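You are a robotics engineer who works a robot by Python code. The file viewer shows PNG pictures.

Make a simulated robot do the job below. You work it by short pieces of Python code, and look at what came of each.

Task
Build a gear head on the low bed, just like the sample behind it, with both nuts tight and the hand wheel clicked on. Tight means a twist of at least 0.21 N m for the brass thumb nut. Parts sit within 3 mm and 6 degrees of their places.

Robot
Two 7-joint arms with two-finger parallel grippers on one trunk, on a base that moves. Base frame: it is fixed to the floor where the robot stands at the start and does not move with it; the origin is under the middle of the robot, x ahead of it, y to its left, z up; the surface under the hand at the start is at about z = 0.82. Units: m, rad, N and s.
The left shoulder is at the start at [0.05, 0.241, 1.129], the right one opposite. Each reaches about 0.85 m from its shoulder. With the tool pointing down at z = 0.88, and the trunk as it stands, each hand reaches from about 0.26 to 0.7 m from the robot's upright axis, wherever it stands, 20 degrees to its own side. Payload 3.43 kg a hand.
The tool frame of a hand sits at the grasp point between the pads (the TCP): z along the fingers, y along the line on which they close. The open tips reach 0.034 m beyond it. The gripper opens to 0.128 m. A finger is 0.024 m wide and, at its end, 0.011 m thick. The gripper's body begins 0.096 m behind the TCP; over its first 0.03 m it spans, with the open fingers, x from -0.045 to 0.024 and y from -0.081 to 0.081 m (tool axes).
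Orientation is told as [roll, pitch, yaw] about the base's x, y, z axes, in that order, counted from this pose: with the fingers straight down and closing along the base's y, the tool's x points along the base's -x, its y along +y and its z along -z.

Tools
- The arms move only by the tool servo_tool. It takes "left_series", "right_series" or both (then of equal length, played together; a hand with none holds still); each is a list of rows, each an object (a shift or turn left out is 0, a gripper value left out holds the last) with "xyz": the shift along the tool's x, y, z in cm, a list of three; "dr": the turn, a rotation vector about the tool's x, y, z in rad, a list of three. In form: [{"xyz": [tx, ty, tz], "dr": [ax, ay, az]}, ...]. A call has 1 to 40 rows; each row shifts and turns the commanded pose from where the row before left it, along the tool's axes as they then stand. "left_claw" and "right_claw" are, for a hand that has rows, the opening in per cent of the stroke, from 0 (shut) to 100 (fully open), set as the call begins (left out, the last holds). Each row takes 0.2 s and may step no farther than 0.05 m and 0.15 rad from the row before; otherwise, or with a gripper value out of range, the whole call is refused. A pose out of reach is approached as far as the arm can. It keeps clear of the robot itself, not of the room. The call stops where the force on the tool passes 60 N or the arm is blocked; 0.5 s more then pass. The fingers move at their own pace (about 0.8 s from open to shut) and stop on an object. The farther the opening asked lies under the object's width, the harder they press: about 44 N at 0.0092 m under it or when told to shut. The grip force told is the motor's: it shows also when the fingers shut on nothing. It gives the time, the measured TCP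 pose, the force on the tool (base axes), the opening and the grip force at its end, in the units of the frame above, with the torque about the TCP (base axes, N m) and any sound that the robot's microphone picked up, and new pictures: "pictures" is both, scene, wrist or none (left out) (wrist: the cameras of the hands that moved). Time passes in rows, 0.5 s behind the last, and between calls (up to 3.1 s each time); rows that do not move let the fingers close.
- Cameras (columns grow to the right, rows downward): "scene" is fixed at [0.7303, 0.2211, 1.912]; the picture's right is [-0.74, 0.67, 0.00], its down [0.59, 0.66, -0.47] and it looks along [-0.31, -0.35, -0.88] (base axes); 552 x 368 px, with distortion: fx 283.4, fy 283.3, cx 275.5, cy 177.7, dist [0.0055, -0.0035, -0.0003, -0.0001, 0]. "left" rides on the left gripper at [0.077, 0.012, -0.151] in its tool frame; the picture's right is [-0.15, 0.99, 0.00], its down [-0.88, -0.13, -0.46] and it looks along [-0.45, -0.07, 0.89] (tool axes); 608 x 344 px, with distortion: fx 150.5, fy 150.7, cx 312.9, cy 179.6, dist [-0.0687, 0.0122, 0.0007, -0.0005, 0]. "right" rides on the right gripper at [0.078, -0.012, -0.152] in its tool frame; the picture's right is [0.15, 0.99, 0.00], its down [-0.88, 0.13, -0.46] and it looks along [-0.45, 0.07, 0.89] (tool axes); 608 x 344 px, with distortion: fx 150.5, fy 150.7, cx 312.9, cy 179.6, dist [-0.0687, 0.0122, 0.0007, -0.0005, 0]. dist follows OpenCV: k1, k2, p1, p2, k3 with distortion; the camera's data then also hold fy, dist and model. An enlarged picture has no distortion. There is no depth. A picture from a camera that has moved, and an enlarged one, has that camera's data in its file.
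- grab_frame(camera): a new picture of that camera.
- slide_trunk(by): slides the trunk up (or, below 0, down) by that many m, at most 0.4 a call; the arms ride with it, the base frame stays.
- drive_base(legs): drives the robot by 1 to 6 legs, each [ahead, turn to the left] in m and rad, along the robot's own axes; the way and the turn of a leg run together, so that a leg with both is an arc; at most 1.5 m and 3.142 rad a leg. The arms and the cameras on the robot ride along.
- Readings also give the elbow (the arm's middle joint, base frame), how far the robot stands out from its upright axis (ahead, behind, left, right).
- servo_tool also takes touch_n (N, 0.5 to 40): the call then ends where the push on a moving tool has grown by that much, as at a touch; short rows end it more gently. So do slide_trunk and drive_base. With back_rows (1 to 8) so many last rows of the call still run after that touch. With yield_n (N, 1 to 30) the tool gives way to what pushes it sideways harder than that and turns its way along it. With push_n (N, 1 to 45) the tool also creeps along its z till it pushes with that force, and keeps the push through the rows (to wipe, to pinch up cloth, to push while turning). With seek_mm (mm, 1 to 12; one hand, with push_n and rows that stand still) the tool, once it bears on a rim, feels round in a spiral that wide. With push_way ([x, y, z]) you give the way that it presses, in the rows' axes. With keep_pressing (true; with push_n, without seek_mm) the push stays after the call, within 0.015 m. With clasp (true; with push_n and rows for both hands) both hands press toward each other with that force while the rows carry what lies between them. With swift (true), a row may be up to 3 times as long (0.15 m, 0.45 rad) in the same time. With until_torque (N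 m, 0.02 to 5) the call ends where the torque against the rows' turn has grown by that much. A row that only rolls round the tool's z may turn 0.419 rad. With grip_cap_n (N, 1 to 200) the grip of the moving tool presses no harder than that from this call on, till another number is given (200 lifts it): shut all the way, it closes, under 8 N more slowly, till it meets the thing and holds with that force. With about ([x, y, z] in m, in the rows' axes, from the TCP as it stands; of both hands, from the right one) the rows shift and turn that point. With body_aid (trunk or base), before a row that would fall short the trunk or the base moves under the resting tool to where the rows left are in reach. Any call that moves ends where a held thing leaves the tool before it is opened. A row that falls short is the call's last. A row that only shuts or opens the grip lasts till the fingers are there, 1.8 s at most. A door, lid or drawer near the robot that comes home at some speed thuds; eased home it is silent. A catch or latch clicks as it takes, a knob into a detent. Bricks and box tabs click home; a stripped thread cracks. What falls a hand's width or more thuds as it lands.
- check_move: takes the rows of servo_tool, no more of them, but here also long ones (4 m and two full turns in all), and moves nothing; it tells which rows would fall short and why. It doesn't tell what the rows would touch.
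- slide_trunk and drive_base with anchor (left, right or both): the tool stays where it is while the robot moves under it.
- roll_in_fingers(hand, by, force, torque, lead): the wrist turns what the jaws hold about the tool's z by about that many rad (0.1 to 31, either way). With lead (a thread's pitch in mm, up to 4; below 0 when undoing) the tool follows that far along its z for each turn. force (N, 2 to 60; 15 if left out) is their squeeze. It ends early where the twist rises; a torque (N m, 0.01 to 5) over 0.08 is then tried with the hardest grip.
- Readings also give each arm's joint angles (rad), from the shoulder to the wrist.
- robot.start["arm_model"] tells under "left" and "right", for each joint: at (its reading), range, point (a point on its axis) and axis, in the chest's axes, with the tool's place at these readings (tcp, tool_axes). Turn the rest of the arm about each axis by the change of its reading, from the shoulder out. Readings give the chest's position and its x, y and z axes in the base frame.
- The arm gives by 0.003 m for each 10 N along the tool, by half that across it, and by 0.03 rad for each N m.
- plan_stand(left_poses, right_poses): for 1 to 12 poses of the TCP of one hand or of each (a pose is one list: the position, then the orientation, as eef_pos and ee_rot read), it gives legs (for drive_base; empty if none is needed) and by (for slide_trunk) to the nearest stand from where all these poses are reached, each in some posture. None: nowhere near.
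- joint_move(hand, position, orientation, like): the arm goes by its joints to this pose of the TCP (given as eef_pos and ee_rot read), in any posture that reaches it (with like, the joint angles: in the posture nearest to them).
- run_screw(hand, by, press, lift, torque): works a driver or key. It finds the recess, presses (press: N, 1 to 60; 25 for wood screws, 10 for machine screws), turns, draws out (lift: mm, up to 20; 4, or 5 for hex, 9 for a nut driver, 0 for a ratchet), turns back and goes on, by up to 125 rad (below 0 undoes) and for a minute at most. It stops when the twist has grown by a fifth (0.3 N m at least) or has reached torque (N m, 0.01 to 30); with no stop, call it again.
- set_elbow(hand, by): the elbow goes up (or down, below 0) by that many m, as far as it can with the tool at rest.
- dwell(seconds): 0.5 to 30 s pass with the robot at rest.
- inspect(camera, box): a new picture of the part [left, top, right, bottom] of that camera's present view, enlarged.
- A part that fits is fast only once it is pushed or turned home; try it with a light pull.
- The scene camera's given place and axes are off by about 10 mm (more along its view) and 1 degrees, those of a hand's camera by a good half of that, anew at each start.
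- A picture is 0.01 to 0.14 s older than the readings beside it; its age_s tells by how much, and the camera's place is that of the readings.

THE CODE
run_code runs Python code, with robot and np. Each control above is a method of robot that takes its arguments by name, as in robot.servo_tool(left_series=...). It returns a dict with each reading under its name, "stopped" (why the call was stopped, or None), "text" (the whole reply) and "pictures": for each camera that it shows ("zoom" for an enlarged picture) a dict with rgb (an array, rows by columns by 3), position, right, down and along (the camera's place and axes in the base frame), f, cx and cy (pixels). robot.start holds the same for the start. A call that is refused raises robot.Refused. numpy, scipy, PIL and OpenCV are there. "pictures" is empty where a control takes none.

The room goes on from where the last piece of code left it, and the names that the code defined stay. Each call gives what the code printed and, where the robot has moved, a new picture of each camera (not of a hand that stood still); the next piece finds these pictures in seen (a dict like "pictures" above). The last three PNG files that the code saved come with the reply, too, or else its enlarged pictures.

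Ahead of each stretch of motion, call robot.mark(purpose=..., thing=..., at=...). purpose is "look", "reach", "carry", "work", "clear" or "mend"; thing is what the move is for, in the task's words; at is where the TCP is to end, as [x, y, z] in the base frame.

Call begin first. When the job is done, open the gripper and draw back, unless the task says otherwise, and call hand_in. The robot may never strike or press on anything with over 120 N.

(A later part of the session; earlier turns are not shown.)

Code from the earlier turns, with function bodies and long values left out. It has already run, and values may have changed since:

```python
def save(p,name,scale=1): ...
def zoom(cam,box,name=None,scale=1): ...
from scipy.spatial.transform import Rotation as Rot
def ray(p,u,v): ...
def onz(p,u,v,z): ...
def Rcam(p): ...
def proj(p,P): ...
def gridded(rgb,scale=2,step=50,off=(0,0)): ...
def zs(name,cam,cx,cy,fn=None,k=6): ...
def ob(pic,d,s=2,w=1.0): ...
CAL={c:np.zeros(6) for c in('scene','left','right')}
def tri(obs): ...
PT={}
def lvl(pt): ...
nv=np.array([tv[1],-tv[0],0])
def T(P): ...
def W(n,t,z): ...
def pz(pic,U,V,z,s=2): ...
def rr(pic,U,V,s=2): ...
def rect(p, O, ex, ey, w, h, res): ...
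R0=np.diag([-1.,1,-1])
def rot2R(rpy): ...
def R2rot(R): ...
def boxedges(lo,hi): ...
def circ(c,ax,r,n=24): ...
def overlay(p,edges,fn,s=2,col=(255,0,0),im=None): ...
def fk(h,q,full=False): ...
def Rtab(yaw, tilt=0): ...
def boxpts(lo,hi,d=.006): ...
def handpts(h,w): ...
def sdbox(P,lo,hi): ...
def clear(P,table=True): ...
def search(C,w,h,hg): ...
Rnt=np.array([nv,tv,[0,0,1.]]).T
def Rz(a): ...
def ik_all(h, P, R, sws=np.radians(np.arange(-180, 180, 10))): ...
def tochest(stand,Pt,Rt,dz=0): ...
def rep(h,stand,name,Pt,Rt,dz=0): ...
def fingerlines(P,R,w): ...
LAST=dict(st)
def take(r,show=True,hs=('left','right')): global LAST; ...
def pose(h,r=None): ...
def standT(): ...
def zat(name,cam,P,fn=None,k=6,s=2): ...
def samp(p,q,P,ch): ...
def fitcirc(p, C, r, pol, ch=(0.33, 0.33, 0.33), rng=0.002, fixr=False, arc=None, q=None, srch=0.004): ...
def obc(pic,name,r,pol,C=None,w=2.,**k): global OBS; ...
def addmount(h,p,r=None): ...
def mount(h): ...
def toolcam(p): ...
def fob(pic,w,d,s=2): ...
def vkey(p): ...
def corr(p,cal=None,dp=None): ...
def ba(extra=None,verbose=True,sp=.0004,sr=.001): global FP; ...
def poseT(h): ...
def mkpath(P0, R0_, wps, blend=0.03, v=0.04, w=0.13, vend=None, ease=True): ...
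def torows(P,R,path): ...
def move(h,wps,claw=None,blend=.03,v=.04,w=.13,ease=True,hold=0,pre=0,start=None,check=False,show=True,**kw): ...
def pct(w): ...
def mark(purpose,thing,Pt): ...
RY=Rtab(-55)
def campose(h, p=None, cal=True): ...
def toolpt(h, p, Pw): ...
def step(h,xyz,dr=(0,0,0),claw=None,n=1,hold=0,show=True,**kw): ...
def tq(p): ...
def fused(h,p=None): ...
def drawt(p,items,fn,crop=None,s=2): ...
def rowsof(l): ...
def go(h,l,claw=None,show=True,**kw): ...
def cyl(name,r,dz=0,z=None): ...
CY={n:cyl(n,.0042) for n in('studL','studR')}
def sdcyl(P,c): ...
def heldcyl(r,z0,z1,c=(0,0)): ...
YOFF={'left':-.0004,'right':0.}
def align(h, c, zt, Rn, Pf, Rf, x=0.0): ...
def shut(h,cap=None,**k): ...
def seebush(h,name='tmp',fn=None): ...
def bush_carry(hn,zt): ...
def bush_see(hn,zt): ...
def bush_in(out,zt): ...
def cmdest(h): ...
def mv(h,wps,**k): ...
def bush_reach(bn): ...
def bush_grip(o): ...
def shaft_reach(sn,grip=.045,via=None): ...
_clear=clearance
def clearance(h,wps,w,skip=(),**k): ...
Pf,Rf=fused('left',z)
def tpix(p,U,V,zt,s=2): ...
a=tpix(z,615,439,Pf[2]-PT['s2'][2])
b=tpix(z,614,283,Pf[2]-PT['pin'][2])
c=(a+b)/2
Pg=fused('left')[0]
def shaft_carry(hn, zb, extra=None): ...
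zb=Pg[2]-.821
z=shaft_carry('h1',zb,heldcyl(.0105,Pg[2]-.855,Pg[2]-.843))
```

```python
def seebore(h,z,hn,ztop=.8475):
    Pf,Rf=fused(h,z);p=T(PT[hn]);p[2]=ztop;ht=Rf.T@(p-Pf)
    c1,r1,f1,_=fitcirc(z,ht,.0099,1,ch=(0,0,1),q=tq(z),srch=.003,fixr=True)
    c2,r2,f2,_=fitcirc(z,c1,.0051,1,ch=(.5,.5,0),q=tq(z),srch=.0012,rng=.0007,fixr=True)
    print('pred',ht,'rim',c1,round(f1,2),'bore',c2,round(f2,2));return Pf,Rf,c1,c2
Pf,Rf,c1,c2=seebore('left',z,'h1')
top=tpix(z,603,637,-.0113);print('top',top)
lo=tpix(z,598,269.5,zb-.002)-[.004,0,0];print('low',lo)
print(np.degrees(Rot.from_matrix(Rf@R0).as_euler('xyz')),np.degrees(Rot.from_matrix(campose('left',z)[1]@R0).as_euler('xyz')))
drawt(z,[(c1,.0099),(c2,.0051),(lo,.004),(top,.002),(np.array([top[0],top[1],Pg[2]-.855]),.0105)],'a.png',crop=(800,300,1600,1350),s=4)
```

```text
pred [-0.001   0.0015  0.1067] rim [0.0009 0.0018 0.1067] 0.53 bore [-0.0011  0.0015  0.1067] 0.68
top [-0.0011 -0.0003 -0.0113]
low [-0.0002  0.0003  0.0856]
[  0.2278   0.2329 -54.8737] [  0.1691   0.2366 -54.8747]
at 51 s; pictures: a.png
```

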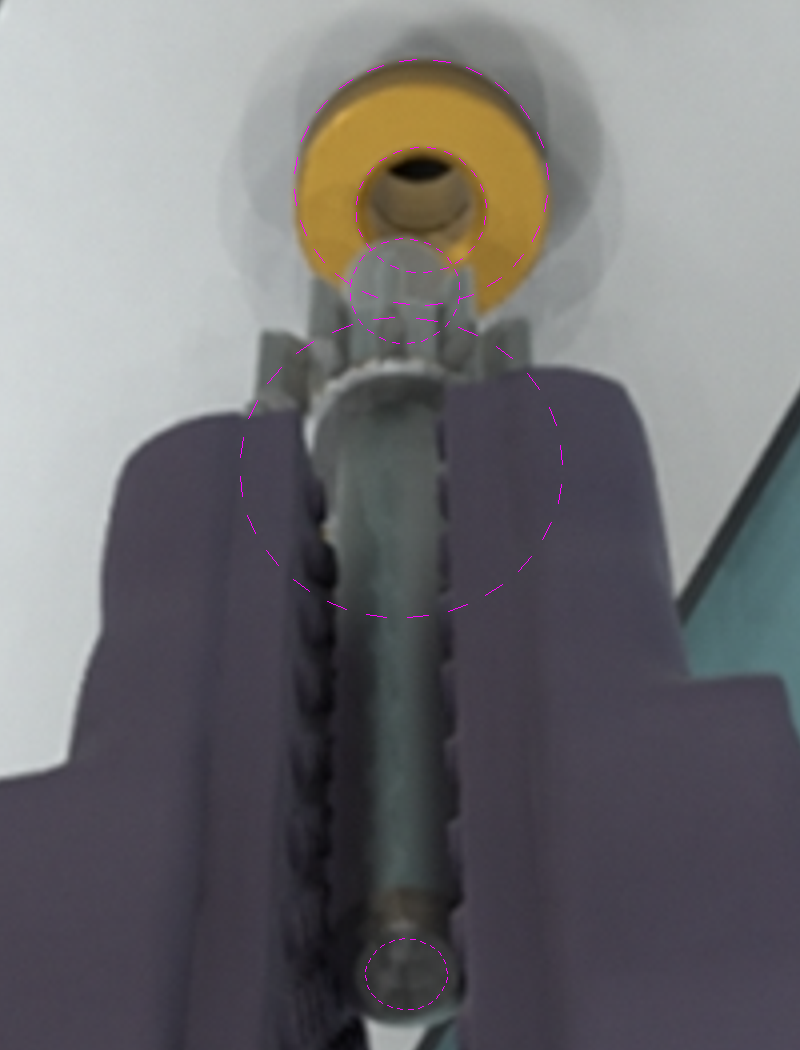

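```python
def ins(h,d,gap,depth,touch=12,st=.003,over=.004,**k):
    n=int(round((depth+over+.002)/st))
    r=go(h,[[d[0],d[1],gap*.45],[0,0,gap*.55-.002]]+[[0,0,st]]*n,touch_n=touch,**k)
    P=fused(h)[0];print('TCP',P);return P
P=ins('left',[-.0008,.0013],.019,.022)
print('lower end',P[2]-zb,'top',P[2]+.0113)
z=zat('tmp','left',W(.442,.34,.87),'a.png')
```

```text
t=53.7 stopped=None base=[-0.0062, 0.0016, -0.663] chest=[-0.0009, -0.0, 1.1242]
 left: T=[0.4402 0.34   0.9111] rpy=[  0.74   0.   -54.76] w=0.0069 g=43.4 F=[3.5, -0.6, 7.5] M=[-0.11, -0.18, -0.03] q=[ 1.59  1.69 -1.52  2.08  1.6  -1.63 -0.26] elb=[0.198 0.52  1.127]
  > left joints allow a turn about the tool's z of: [2.618, -3.142]
TCP [0.4408 0.3396 0.9115]
lower end 0.8238899653845388 top 0.9227600442588954
at 54 s; pictures: scene, left, a.png
```

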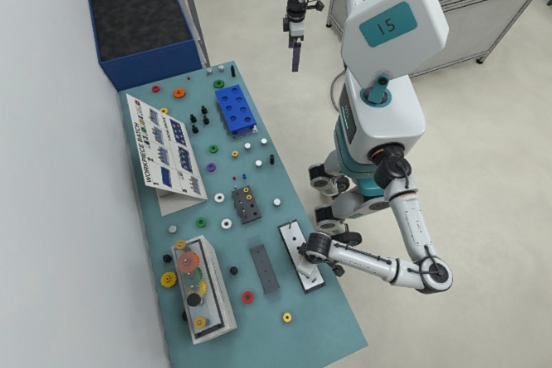

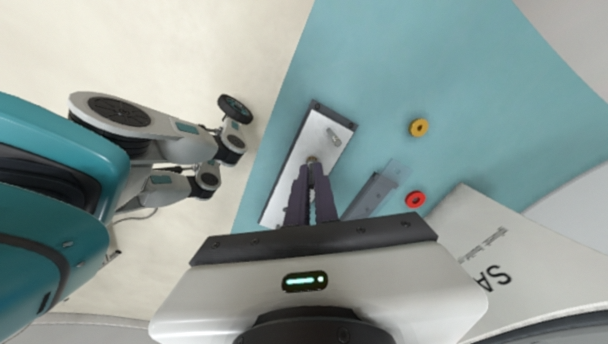

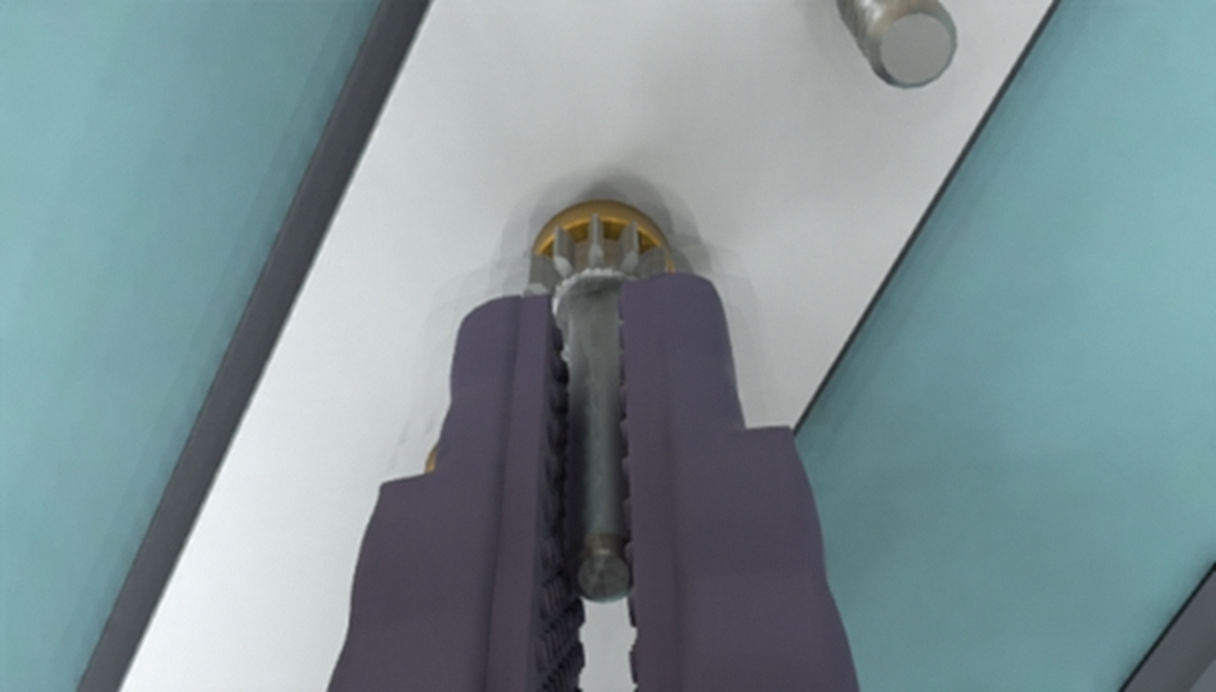

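```python
RC={'left':Rot.from_matrix([RY,Rf]).mean(weights=[.6,.4]).as_matrix()}
_servo=robot.servo_tool
def servo(h,rows,claw=None,show=True,**kw):
    a={h+'_series':rows}
    if claw is not None: a[h+'_claw']=float(claw)
    r=take(robot.servo_tool(**a,**kw),show,hs=(h,))
    R=RC.get(h);Pm,Rm=fused(h)
    if R is None or r['stopped'] and any(np.any(x['dr']) for x in rows) or kw.get('seek_mm') or kw.get('yield_n'): R=Rm
    else:
        for x in rows: R=R@Rot.from_rotvec(x['dr']).as_matrix()
        if np.linalg.norm(r[h+'_ft_force'])<2.5: R=Rot.from_matrix([R,Rm]).mean(weights=[.7,.3]).as_matrix()
    RC[h]=R;return r
def go(h,l,claw=None,show=True,**kw): return servo(h,rowsof(l),claw,show,**kw)
def cmdest(h):
    P,R=fused(h);F=Rnt.T@np.array(LAST.get(h+'_mean force',LAST[h+'_ft_force']));Ft=R.T@F
    if np.linalg.norm(F)>2.5: P=P-R@(Ft*[.00015,.00015,.0003])
    return P,RC.get(h,R)
def move(h,wps,claw=None,blend=.03,v=.04,w=.13,ease=True,hold=0,pre=0,start=None,check=False,show=True,**kw):
    P,R=start if start is not None else cmdest(h)
    path=mkpath(P,R,wps,blend,v,w,ease=ease);z0=dict(xyz=[0,0,0],dr=[0,0,0])
    rows=[z0]*pre+torows(P,R,path)+[z0]*hold
    if check: return robot.check_move(**{h+'_series':rows})
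    r=servo(h,rows,claw,show,**kw);P1,R1=fused(h)
    if show: print('  rows',len(rows),'err mm',np.round((P1-path[-1][0])*1000,1),'deg',np.round(np.degrees(Rot.from_matrix(R1@path[-1][1].T).as_rotvec()),2))
    return r
mv=move
def bush_reach(bn,up=.035):
    P,R=fused('left');b=T(PT[bn]);zc=max(.925,P[2]+up-.01)
    wps=[(P+[0,0,up],None),([.495,min(.2,P[1]-.015),zc],None),([.505,b[1]+.04,.925],None),([b[0]-.002,b[1],.912],RY),([b[0],b[1],.888],RY)]
    bl=[.015,.05,.03,.012]
    if clearance('left',wps,.031,blend=bl,skip=('plate',bn))<.004: return
    mark('reach','brass bush',[b[0],b[1],.872])
    mv('left',wps,claw=pct(.031),pre=1,blend=bl,v=.035)
    z=zat('tmp','left',PT[bn]);addmount('left',z);Pf,Rf=fused('left',z)
    ht=Rf.T@(b-Pf);c,r_,f,e=fitcirc(z,ht,.0099,-1,ch=(.7,.5,-.5),q=tq(z));print(ht,c,r_,f)
    drawt(z,[(c,r_)],'b.png',crop=(400,150,850,520))
    return Pf,Rf,c,r_,f
CY['S1']=cyl('h1',.0042,z=.923);CY['B1']=cyl('h1',.0105,z=.858)
o=bush_reach('b2',up=.06)
zt=bush_grip(o);print(zt);CY.pop('b2')
assert .017<LAST['left_gripper_width']<.021
out=bush_carry('h3',zt)
```

```text
clear mm: [('b1', 12.7, 109), ('s3', 16.3, 109), ('studR', 19.4, 52), ('block', 19.7, 109)] of 109
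t=58.2 stopped=None base=[-0.0062, 0.0016, -0.663] chest=[0.0003, -0.0, 1.1272]
 left: T=[0.5469 0.0045 0.8848] rpy=[  0.     0.23 -54.82] w=0.0312 g=0.1 F=[0.0, -0.3, -0.5] M=[0.0, -0.03, -0.06] q=[ 1.52  0.57 -1.52  1.48  1.53 -1.6   0.26] elb=[0.425 0.277 1.118]
  > left joints allow a turn about the tool's z of: [3.142, -2.618]
  rows 16 err mm [ 1.8  1.1 -2.2] deg [0.22 0.07 0.18]
[ 0.0001 -0.0021  0.0418] [-0.0002 -0.002   0.0418] 0.009991786420612495 0.9722222222222222
t=59.6 stopped=None base=[-0.0062, 0.0016, -0.663] chest=[0.0003, -0.0, 1.1272]
 left: T=[0.5456 0.0042 0.8712] rpy=[ -0.17   0.   -54.82] w=0.0187 g=44.3 F=[-0.2, -0.2, 0.4] M=[-0.02, 0.0, 0.0] q=[ 1.5   0.58 -1.52  1.49  1.51 -1.57  0.26] elb=[0.423 0.279 1.109]
  > left_mean force: [0.49, 0.09, 0.16]
  > right_mean force: [-0.24, -0.35, 0.23]
  > left joints allow a turn about the tool's z of: [3.142, -2.793]
0.02748531246405539
clear mm: [('b1', 8.0, 0), ('table', 9.5, 0), ('plate', 17.5, 88), ('studR', 19.8, 62)] of 88
t=62.6 stopped=None base=[-0.0062, 0.0016, -0.663] chest=[-0.0007, -0.0001, 1.1245]
 left: T=[0.4416 0.268  0.9058] rpy=[ -0.17   0.   -54.82] w=0.0187 g=43.6 F=[-0.7, 0.1, -0.5] M=[0.0, -0.04, 0.0] q=[ 1.5   1.52 -1.43  2.14  1.61 -1.63 -0.02] elb=[0.248 0.498 1.123]
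  > left joints allow a turn about the tool's z of: [2.967, -2.967]
  rows 12 err mm [ 0.7 -0.3  0.7] deg [-0.13  0.14  0.24]
hole [-0.001   0.0005  0.0667] pred [-0.0003 -0.0002  0.0667] 0.65
bush [ 0.0001 -0.0001  0.0275] 0.62
bore [-0.     -0.0001  0.0275] 0.005088891411900617 0.9
at 63 s; pictures: scene, left, b.png, a.png
```

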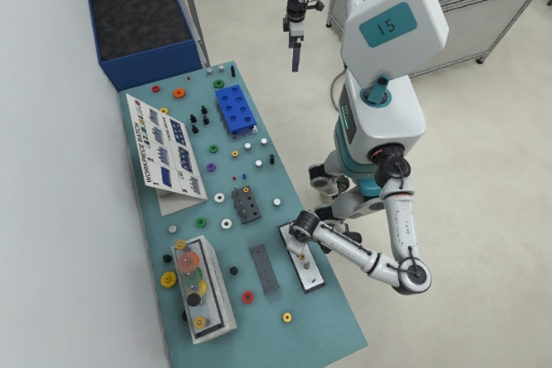

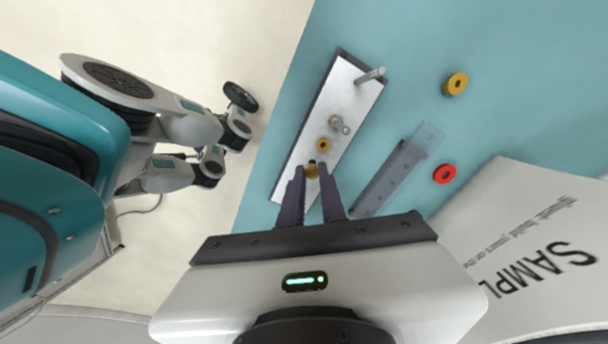

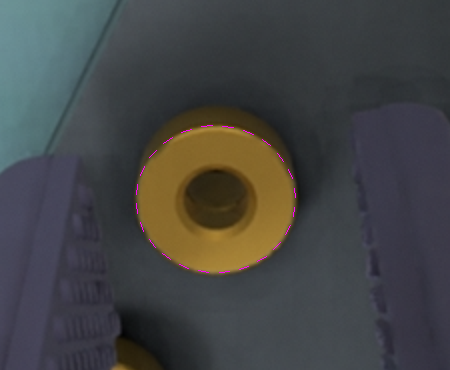

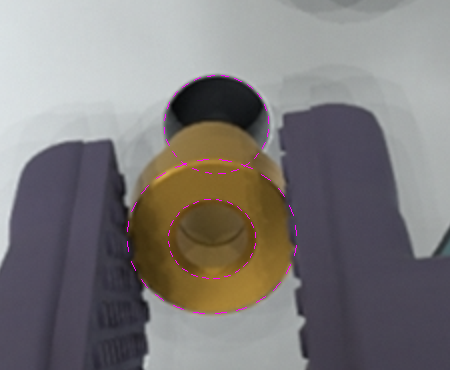

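```python
YOFF['left']=-.0001
zS1=zat('S1a','left',W(.442,.34,.89),'c.png')
bush_in(out,zt);CY['B3']=cyl('h3',.01,.008)
assert fused('left')[0][2]<.877
def bush_carry(hn,zt):
    P,R=fused('left');hh=T(PT[hn]);zs_=.8395+.008+zt
    tg=np.array([hh[0],hh[1],zs_+.012+.018])
    wps=[(P+[0,0,.045],None),([.51,P[1]+.035,.93],None),([.497,hh[1]-.005,.93],None),(tg+[0,0,.02],RY),(tg,RY)]
    bl=[.015,.03,.035,.012]
    if clearance('left',wps,.019,held=np.vstack([heldcyl(.01,.028,.036),heldcyl(.007,.036,.048)]),blend=bl,skip=('block',))<.004: return
    mark('carry','brass bush',[hh[0],hh[1],zs_])
    mv('left',wps,blend=bl,v=.035)
    return bush_see(hn,zt)
o=bush_reach('b1')
zt=bush_grip(o);print(zt);CY.pop('b1')
assert .017<LAST['left_gripper_width']<.021
out=bush_carry('h4',zt)
```

```text
t=64.8 stopped=None base=[-0.0062, 0.0016, -0.663] chest=[-0.0009, 0.0002, 1.124]
 left: T=[0.4419 0.2671 0.8746] rpy=[ -0.17  -0.06 -54.82] w=0.0187 g=43.9 F=[-3.0, -0.3, 9.4] M=[0.05, 0.13, 0.01] q=[ 1.43  1.51 -1.48  2.14  1.54 -1.53 -0.03] elb=[0.251 0.497 1.121]
  > left joints allow a turn about the tool's z of: [2.967, -2.967]
TCP [0.4416 0.2673 0.8745] seat 0.8754853124640554
clear mm: [('s1', 7.0, 95), ('B2', 8.2, 0), ('studR', 10.6, 28), ('block', 19.7, 95)] of 95
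t=68.8 stopped=None base=[-0.0062, 0.0016, -0.663] chest=[0.0006, 0.0004, 1.123]
 left: T=[ 0.5451 -0.0328  0.8874] rpy=[ -0.06  -0.11 -55.39] w=0.0307 g=0.0 F=[0.1, 0.1, 0.0] M=[0.01, -0.02, 0.01] q=[ 1.51  0.46 -1.47  1.4   1.5  -1.63  0.28] elb=[0.429 0.243 1.106]
  > left joints allow a turn about the tool's z of: [3.142, -2.618]
  rows 14 err mm [ 0.2 -0.6 -0.4] deg [-0.06 -0.07 -0.37]
[0.0007 0.0002 0.0436] [0.0009 0.0012 0.0436] 0.009998637666690423 1.0
t=70.5 stopped=None base=[-0.0062, 0.0016, -0.663] chest=[0.0005, 0.0004, 1.123]
 left: T=[ 0.5452 -0.0309  0.8703] rpy=[  0.    -0.17 -54.87] w=0.0187 g=43.9 F=[-0.6, -0.2, -1.1] M=[-0.01, 0.01, 0.02] q=[ 1.48  0.47 -1.48  1.41  1.48 -1.6   0.28] elb=[0.429 0.249 1.1  ]
  > left_mean force: [-0.3, 0.0, 0.02]
  > right_mean force: [0.13, 0.18, -0.03]
  > left joints allow a turn about the tool's z of: [3.142, -2.618]
0.025415757391942684
clear mm: [('table', 7.5, 0), ('s1', 8.7, 6), ('plate', 14.9, 93), ('studR', 15.4, 85)] of 93
t=73.5 stopped=None base=[-0.0062, 0.0016, -0.663] chest=[0.0009, -0.0009, 1.1248]
 left: T=[0.4412 0.2286 0.9079] rpy=[  0.17   0.   -54.82] w=0.0187 g=44.0 F=[0.9, 0.6, 0.3] M=[0.02, 0.04, 0.0] q=[ 1.45  1.4  -1.38  2.17  1.59 -1.65  0.12] elb=[0.282 0.48  1.118]
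  > left joints allow a turn about the tool's z of: [2.967, -2.793]
  rows 13 err mm [-0.  -0.7  4.4] deg [ 0.21 -0.15  0.26]
hole [-0.0005 -0.      0.0679] pred [0.0005 0.0001 0.0679] 0.71
bush [-0.0004  0.      0.0254] 0.69
bore [-0.0006  0.      0.0254] 0.005081025890791541 0.93
at 74 s; pictures: scene, left, c.png, b.png, a.png
```

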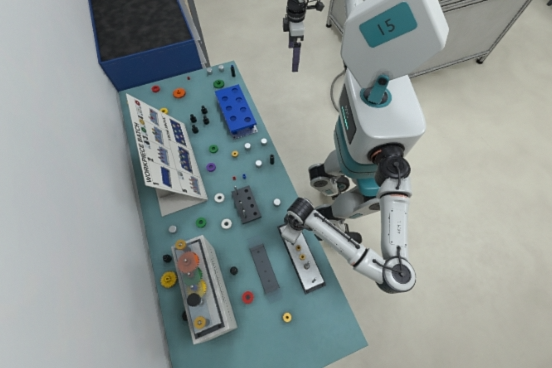

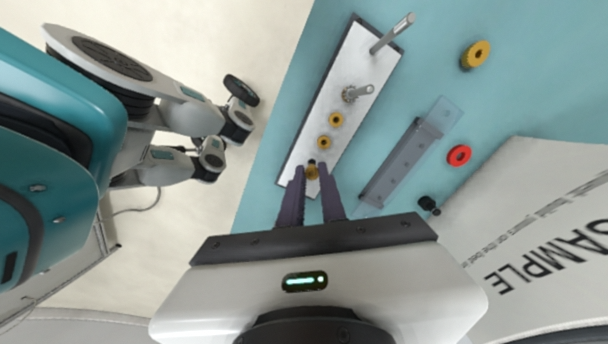

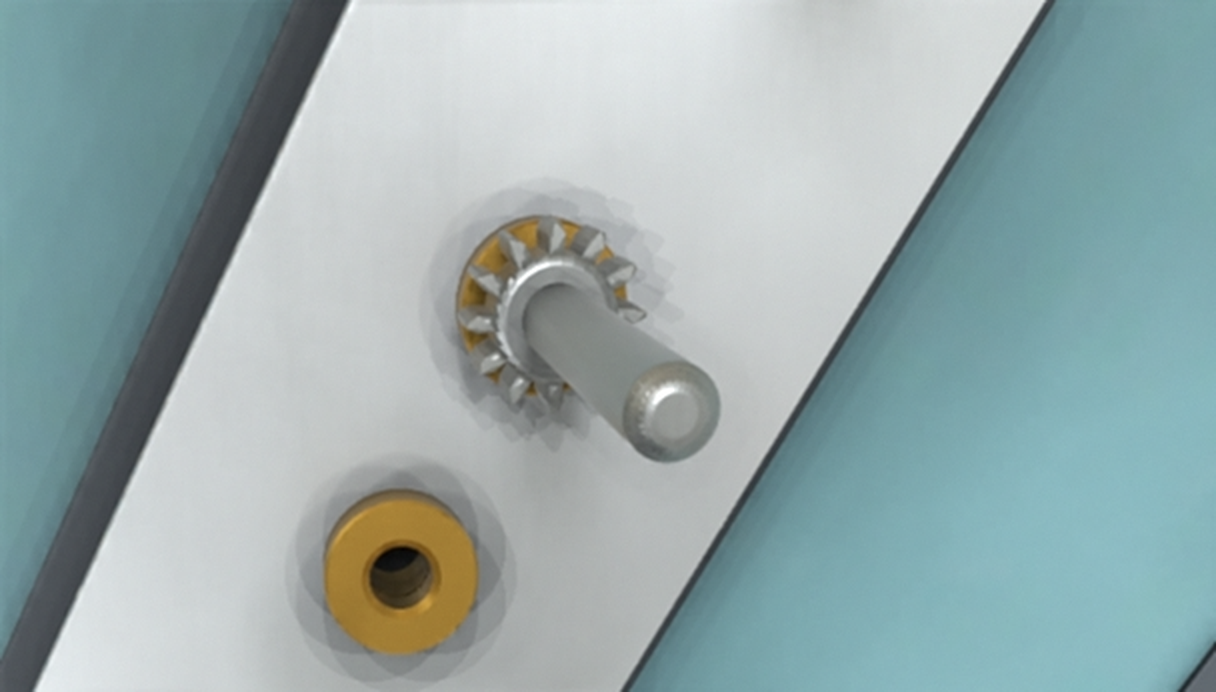

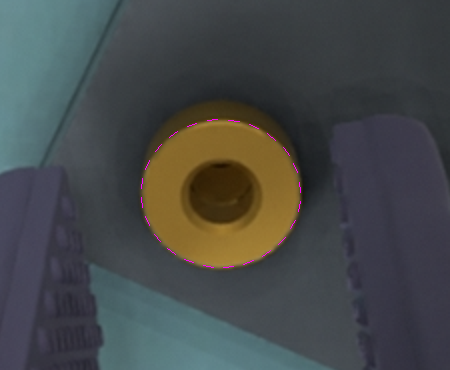

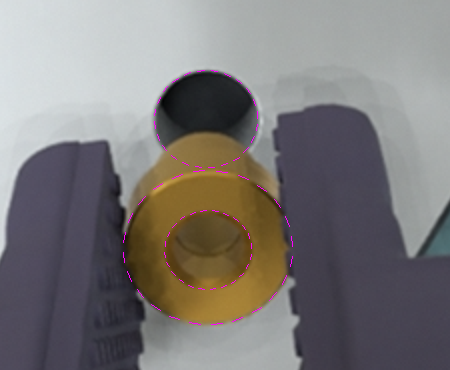

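```python
bush_in(out,zt);CY['B4']=cyl('h4',.01,.008)
assert fused('left')[0][2]<.877
for n in('s1','s3','s4'): CY[n]=cyl(n,.0042,.001)
def shaft_reach(sn,grip=.04,up=.04):
    P,R=fused('left');s=CY[sn];zg=s[3]-.001-grip+.034
    wps=[(P+[0,0,up],None),([.50,P[1]-.01,.975],None),([s[0],s[1],s[3]+.034+.035],RY),([s[0],s[1],s[3]+.034+.008],RY)]
    bl=[.02,.04,.025]
    if clearance('left',wps,.026,blend=bl,skip=('plate',sn))<.004: return
    mark('reach','shaft',[s[0],s[1],zg])
    mv('left',wps,claw=pct(.028),pre=1,blend=bl,v=.04)
    z=zat('sh_'+sn,'left',W(s[0],s[1],s[3]-.03),'a.png');addmount('left',z)
    Pf,Rf=fused('left',z);ht=Rf.T@(T(PT[sn])-Pf);print('pred top',ht,(proj(tq(z),ht)+.5)*2-.5)
    return z,Pf,Rf,ht
o=shaft_reach('s4')
```

```text
t=76.2 stopped=stopped in row 8 (left hand): the force on the tool changed by as much as was asked; the commanded pose now lies on the row's line, as far along as the tool got base=[-0.0062, 0.0016, -0.663] chest=[0.0008, -0.0009, 1.1247]
 left: T=[0.4408 0.2301 0.8743] rpy=[  0.29   0.   -54.82] w=0.0187 g=44.0 F=[0.6, 0.3, 0.9] M=[-0.02, 0.0, 0.05] q=[ 1.38  1.4  -1.42  2.17  1.52 -1.56  0.12] elb=[0.276 0.482 1.112]
  > left joints allow a turn about the tool's z of: [2.967, -2.793]
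  > stopped in row 8 (left hand): the force on the tool changed by as much as was asked; the commanded pose now lies on the row's line, as far along as the tool got
TCP [0.4413 0.2298 0.8742] seat 0.8734157573919427
clear mm: [('B3', 9.2, 0), ('studR', 13.7, 14), ('s3', 16.3, 75), ('table', 25.7, 0)] of 75
t=79.2 stopped=None base=[-0.0062, 0.0016, -0.663] chest=[-0.0006, -0.001, 1.1241]
 left: T=[0.587  0.0748 0.9477] rpy=[  0.29   0.06 -55.27] w=0.0278 g=0.1 F=[-0.4, 0.5, -0.2] M=[-0.02, -0.04, 0.0] q=[ 1.56  0.69 -1.36  1.41  1.52 -1.78  0.06] elb=[0.414 0.312 1.125]
  > left joints allow a turn about the tool's z of: [2.967, -2.967]
  rows 11 err mm [ 1.  -0.9 -0.7] deg [ 0.23 -0.12 -0.24]
pred top [ 0.0012 -0.0005  0.0422] [607.1765 427.7699]
at 79 s; pictures: scene, left, a.png
```

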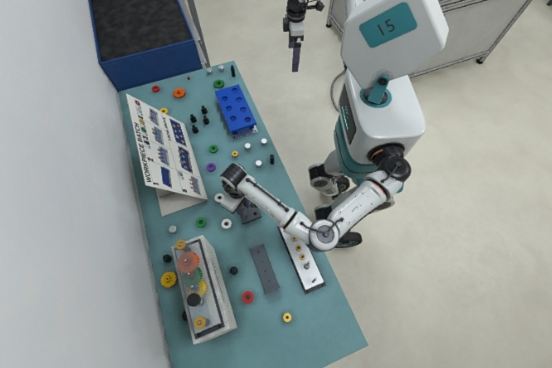

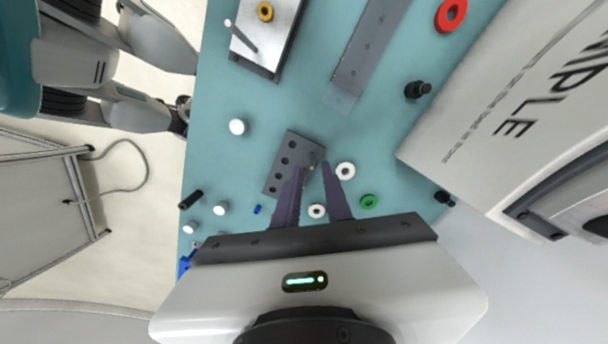

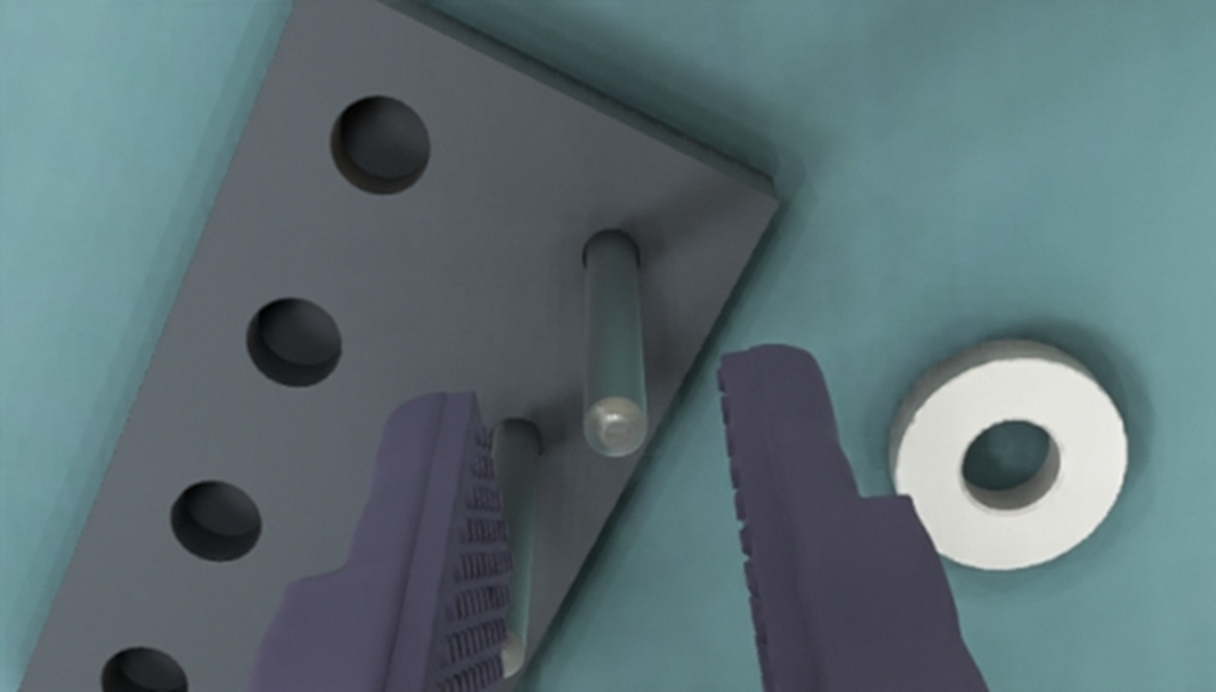

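```python
def shaft_grip(o,U,V,sn):
    z,Pf,Rf,ht=o;a=tpix(z,U,V,ht[2]);print('top',a)
    move('left',[(align('left',a,-.006,RY,Pf,Rf),RY)],start=(Pf,RC['left']),v=.025,show=False)
    shut('left');Pg=fused('left')[0];CY.pop(sn);return Pg[2]-.821,Pg[2]-.9058
def shaft_carry(hn,zb,extra=None):
    P,R=fused('left');hh=T(PT[hn]);tg=np.array([hh[0],hh[1],.8475+.016+zb]);zc=tg[2]+.022
    wps=[([P[0],P[1],zc-.008],None),([.53,P[1]+.05,zc],None),([.497,hh[1]-.012,zc],None),(tg+[0,0,.02],RY),(tg,RY)]
    bl=[.02,.04,.04,.012];held=heldcyl(.004,0,zb)
    if clearance('left',wps,.008,held=held,blend=bl,skip=('block','table'))<.006: return
    mark('carry','shaft',[hh[0],hh[1],.824+zb])
    mv('left',wps,blend=bl,v=.035)
    P,R=poseT('left');z=zat('tmp','left',Rnt@(P+R@[0,0,.06]));addmount('left',z)
    return z
def shaft_see(z,hn,zb):
    Pf,Rf=fused('left',z);p=T(PT[hn]);p[2]=.8475;ht=Rf.T@(p-Pf)
    c2,r2,f2,_=fitcirc(z,ht,.0051,1,ch=(.5,.5,0),q=tq(z),srch=.002,rng=.0007,fixr=True)
    a0=np.degrees(np.arctan2(nv[1],nv[0]))
    lo,r3,f3,_=fitcirc(z,[0,0,zb-.002],.004,1,ch=(1,0,-1),q=tq(z),srch=.002,rng=.0008,fixr=True,arc=(-75-a0,75-a0))
    print('pred',ht,'bore',c2,round(f2,2),'low',lo,round(f3,2))
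    drawt(z,[(c2,.0051),(c2,.0099),(lo,.004)],'a.png',crop=(950,350,1450,1350),s=4)
    return c2,lo
zb,ztop=shaft_grip(o,616,431,'s4')
z=shaft_carry('h2',zb);c2,lo=shaft_see(z,'h2',zb)
```

```text
top [0.0006 0.0005 0.0422]
t=81.2 stopped=None base=[-0.0062, 0.0016, -0.663] chest=[-0.0, -0.0, 1.1271]
 left: T=[0.5857 0.0754 0.8997] rpy=[ -0.11  -0.29 -55.22] w=0.0067 g=43.7 F=[0.7, -0.2, 0.1] M=[-0.01, -0.06, 0.01] q=[ 1.47  0.71 -1.38  1.44  1.48 -1.68  0.05] elb=[0.409 0.322 1.105]
  > left_mean force: [-0.06, -0.25, -0.03]
  > right_mean force: [-0.33, 0.09, 0.25]
  > left joints allow a turn about the tool's z of: [2.967, -2.967]
clear mm: [('s3', 12.8, 1), ('S1', 14.2, 88), ('B2', 15.5, 89), ('B1', 22.3, 89)] of 89
t=84.0 stopped=None base=[-0.0062, 0.0016, -0.663] chest=[0.0007, -0.0004, 1.1258]
 left: T=[0.4404 0.3043 0.9414] rpy=[ -0.17   0.29 -54.93] w=0.0067 g=43.4 F=[-0.4, 0.2, 0.2] M=[-0.01, 0.0, 0.02] q=[ 1.44  1.59 -1.26  2.1   1.67 -1.73 -0.13] elb=[0.225 0.506 1.128]
  > left joints allow a turn about the tool's z of: [2.793, -3.142]
  rows 12 err mm [-1.5  0.2 -1. ] deg [0.15 0.23 0.06]
pred [-0.0014  0.0012  0.0938] bore [-0.0018  0.0015  0.0938] 0.65 low [-0.0005 -0.0002  0.0768] 1.0
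at 84 s; pictures: scene, left, a.png
```

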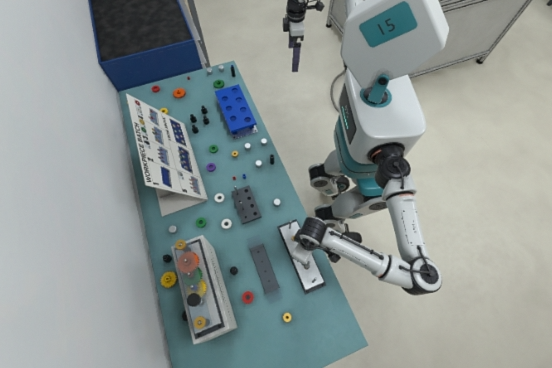

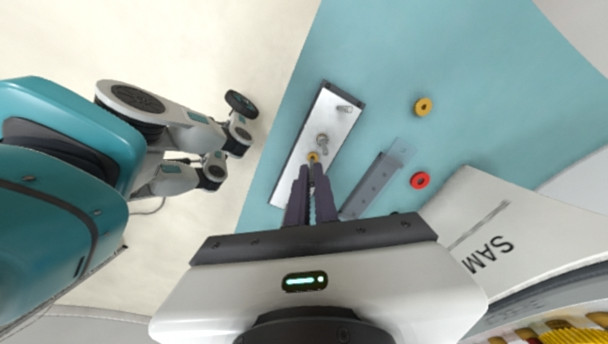

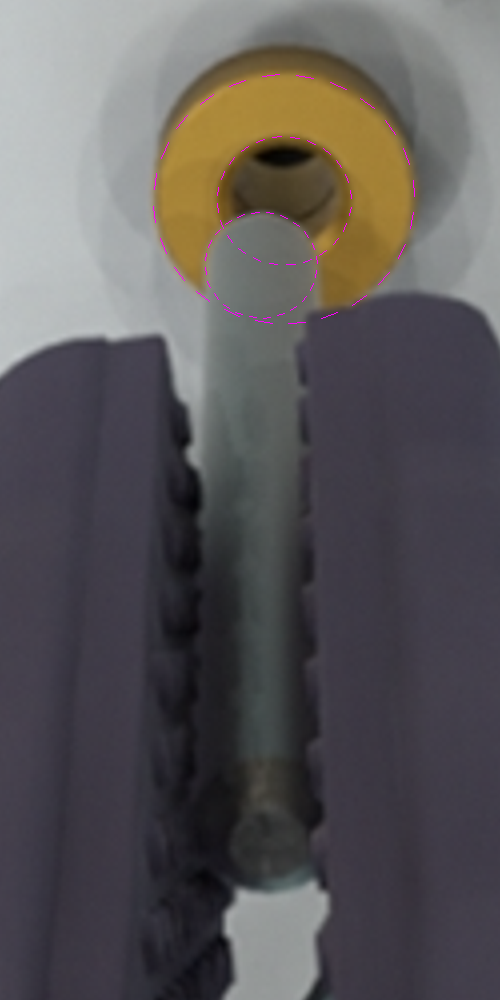

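```python
P=ins('left',c2-lo,c2[2]-zb,.024)
print('lower end',P[2]-zb,'top',P[2]-ztop)
assert P[2]-zb<.829
CY['S2']=cyl('h2',.0042,z=P[2]-ztop+.001)
o=shaft_reach('s3',up=.055)
```

```text
t=86.8 stopped=None base=[-0.0062, 0.0016, -0.663] chest=[0.0002, -0.0005, 1.1258]
 left: T=[0.4422 0.3046 0.902 ] rpy=[ -0.23   0.11 -54.76] w=0.0067 g=44.2 F=[-1.7, -2.2, 2.7] M=[-0.13, 0.12, 0.01] q=[ 1.36  1.61 -1.32  2.11  1.6  -1.6  -0.15] elb=[0.222 0.509 1.132]
  > left joints allow a turn about the tool's z of: [2.793, -3.142]
TCP [0.4421 0.3043 0.9023]
lower end 0.8235191191820425 top 0.9083191191820426
clear mm: [('S1', 13.2, 0), ('B1', 15.9, 0), ('B3', 26.1, 0), ('s1', 46.2, 97)] of 97
t=90.8 stopped=None base=[-0.0062, 0.0016, -0.663] chest=[-0.0004, 0.0007, 1.1238]
 left: T=[0.5868 0.0405 0.9454] rpy=[ -0.     0.17 -54.93] w=0.0279 g=0.1 F=[0.5, -0.5, -0.1] M=[-0.01, -0.02, -0.02] q=[ 1.56  0.59 -1.36  1.34  1.52 -1.77  0.09] elb=[0.425 0.284 1.124]
  > left joints allow a turn about the tool's z of: [2.967, -2.967]
  rows 13 err mm [ 1.3  1.3 -2.8] deg [0.17 0.07 0.15]
pred top [-0.0005 -0.0019  0.0402] [610.8999 429.6776]
at 91 s; pictures: scene, left, a.png
```

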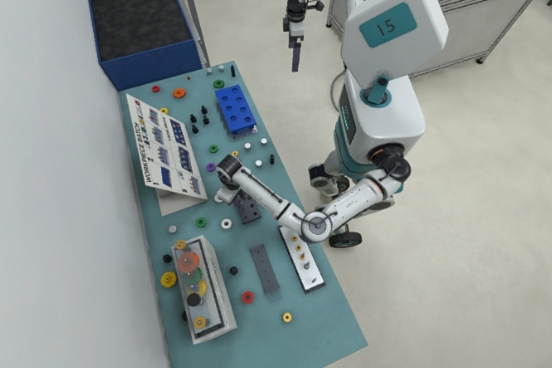

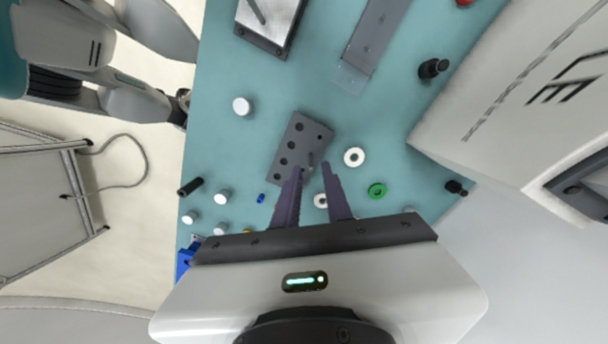

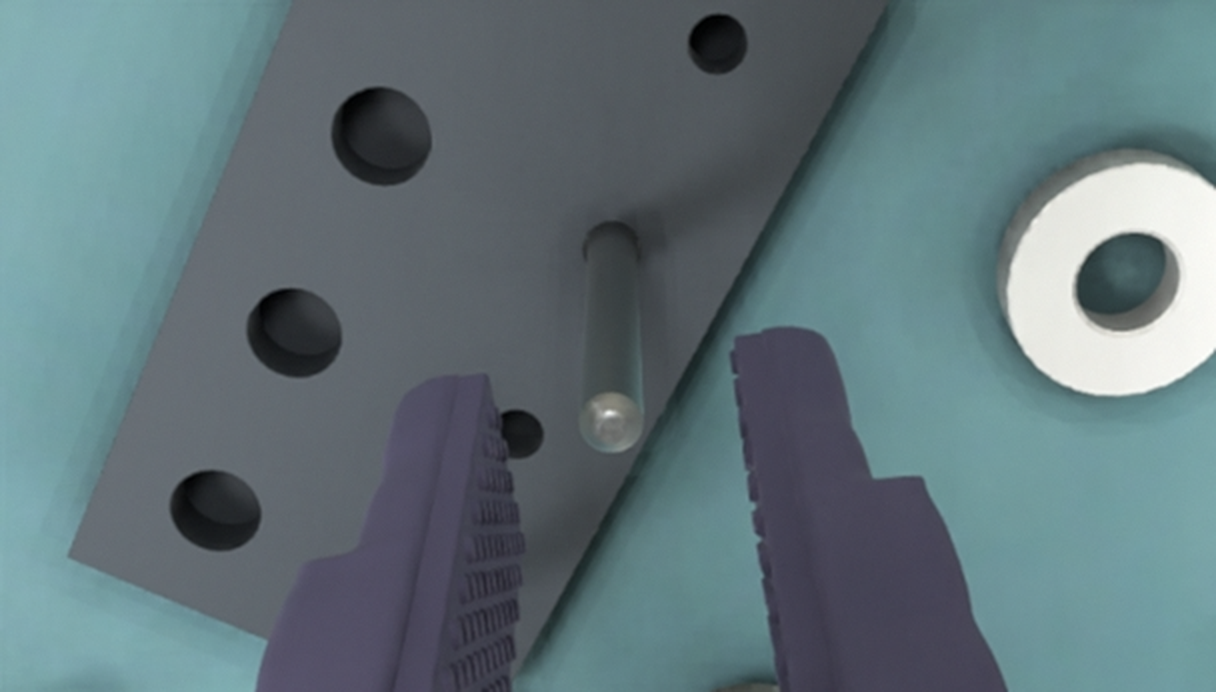

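```python
zb,ztop=shaft_grip(o,612,427,'s3')
z=shaft_carry('h3',zb);c2,lo=shaft_see(z,'h3',zb)
zS2=zat('S2a','left',W(.442,.32,.89),'b.png')
```

```text
top [-0.0001 -0.0017  0.0402]
t=92.7 stopped=None base=[-0.0062, 0.0016, -0.663] chest=[-0.0004, 0.0008, 1.1237]
 left: T=[0.5862 0.0383 0.9002] rpy=[ -0.     0.17 -54.93] w=0.0068 g=43.6 F=[-0.8, 0.5, 0.5] M=[-0.02, -0.01, 0.0] q=[ 1.48  0.6  -1.38  1.36  1.47 -1.69  0.1 ] elb=[0.422 0.287 1.1  ]
  > left_mean force: [-0.08, 0.02, 0.14]
  > right_mean force: [0.02, 0.1, 0.19]
  > left joints allow a turn about the tool's z of: [2.967, -2.967]
clear mm: [('S2', 14.1, 89), ('B3', 16.0, 89), ('plate', 23.5, 89), ('B2', 26.4, 89)] of 89
t=95.7 stopped=None base=[-0.0062, 0.0016, -0.663] chest=[0.0005, 0.0007, 1.1243]
 left: T=[0.4395 0.2681 0.9445] rpy=[ -0.     0.17 -54.93] w=0.0068 g=43.6 F=[0.7, -0.1, -0.3] M=[-0.02, 0.02, 0.01] q=[ 1.45  1.5  -1.25  2.14  1.67 -1.75 -0.  ] elb=[0.253 0.496 1.124]
  > left joints allow a turn about the tool's z of: [2.967, -2.967]
  rows 13 err mm [-2.7 -0.4  1.9] deg [0.14 0.05 0.09]
pred [-0.0015  0.0023  0.0972] bore [-0.0025  0.0026  0.0972] 0.62 low [ 0.0001 -0.0002  0.0773] 1.0
at 96 s; pictures: scene, left, a.png, b.png
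```

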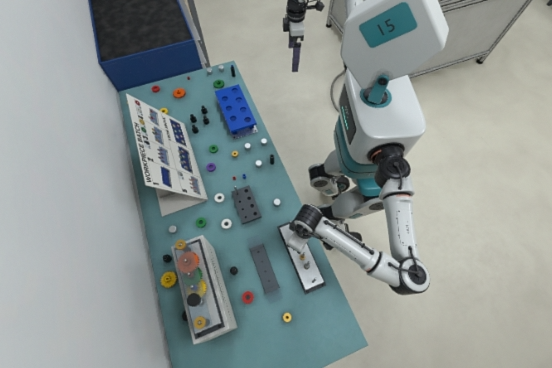

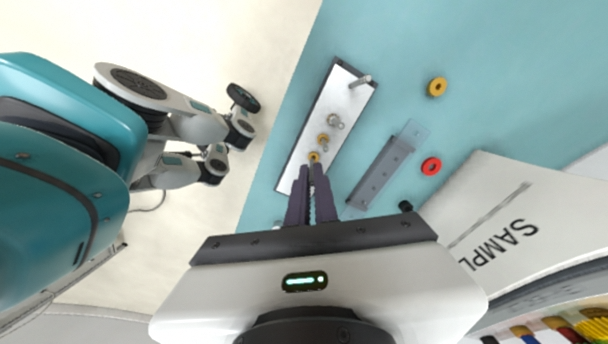

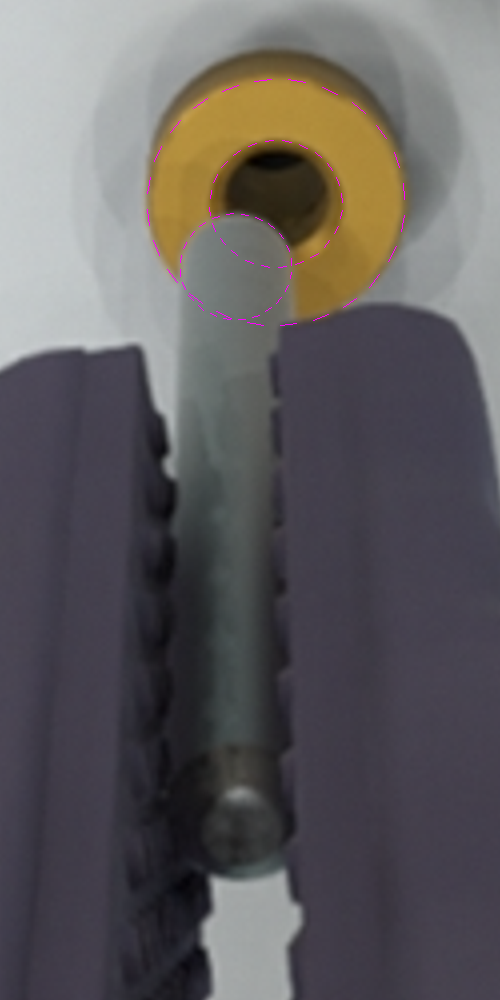

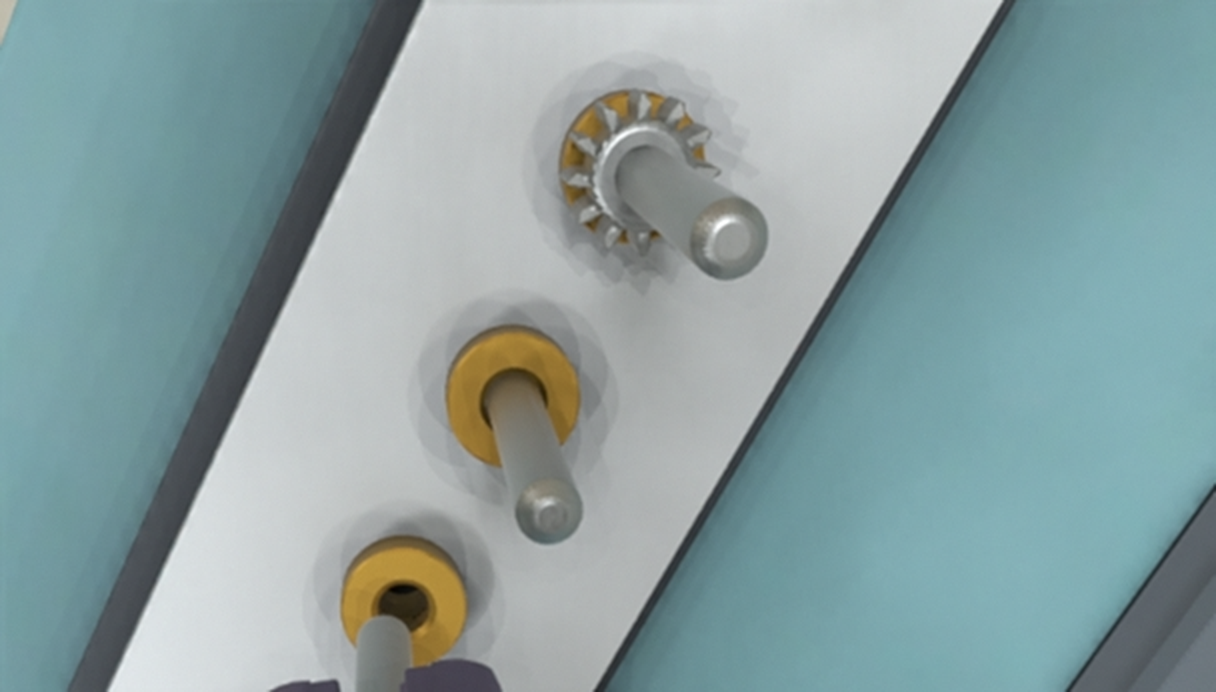

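```python
P=ins('left',c2-lo,c2[2]-zb,.025)
print('lower end',P[2]-zb,'top',P[2]-ztop)
assert P[2]-zb<.829
CY['S3']=cyl('h3',.0042,z=P[2]-ztop+.001)
o=shaft_reach('s1',up=.055)
```

```text
t=99.2 stopped=stopped in row 12 (left hand): the force on the tool changed by as much as was asked; the commanded pose now lies on the row's line, as far along as the tool got base=[-0.0062, 0.0016, -0.663] chest=[-0.0013, -0.0004, 1.1239]
 left: T=[0.4431 0.2679 0.9021] rpy=[ -0.57  -0.06 -54.87] w=0.0068 g=44.2 F=[-3.6, -0.3, 2.9] M=[0.01, 0.14, -0.01] q=[ 1.36  1.51 -1.31  2.13  1.6  -1.62 -0.03] elb=[0.249 0.5   1.125]
  > left joints allow a turn about the tool's z of: [2.967, -2.967]
  > stopped in row 12 (left hand): the force on the tool changed by as much as was asked; the commanded pose now lies on the row's line, as far along as the tool got
TCP [0.4436 0.2676 0.902 ]
lower end 0.8226504564193169 top 0.907450456419317
clear mm: [('S2', 14.8, 0), ('B2', 25.2, 0), ('B4', 26.1, 0), ('B1', 42.8, 0)] of 105
t=103.3 stopped=None base=[-0.0062, 0.0016, -0.663] chest=[-0.0006, 0.0001, 1.1228]
 left: T=[ 0.5856 -0.0335  0.9497] rpy=[  0.17   0.06 -54.87] w=0.0277 g=0.0 F=[-0.5, 0.1, -0.2] M=[-0.02, 0.0, 0.01] q=[ 1.6   0.38 -1.4   1.17  1.52 -1.75  0.13] elb=[0.427 0.221 1.135]
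  > left joints allow a turn about the tool's z of: [3.142, -2.793]
  rows 14 err mm [ 0.5 -1.2  1.5] deg [ 0.06 -0.09  0.13]
pred top [0.0013 0.0002 0.0445] [613.6544 431.8434]
at 103 s; pictures: scene, left, a.png
```

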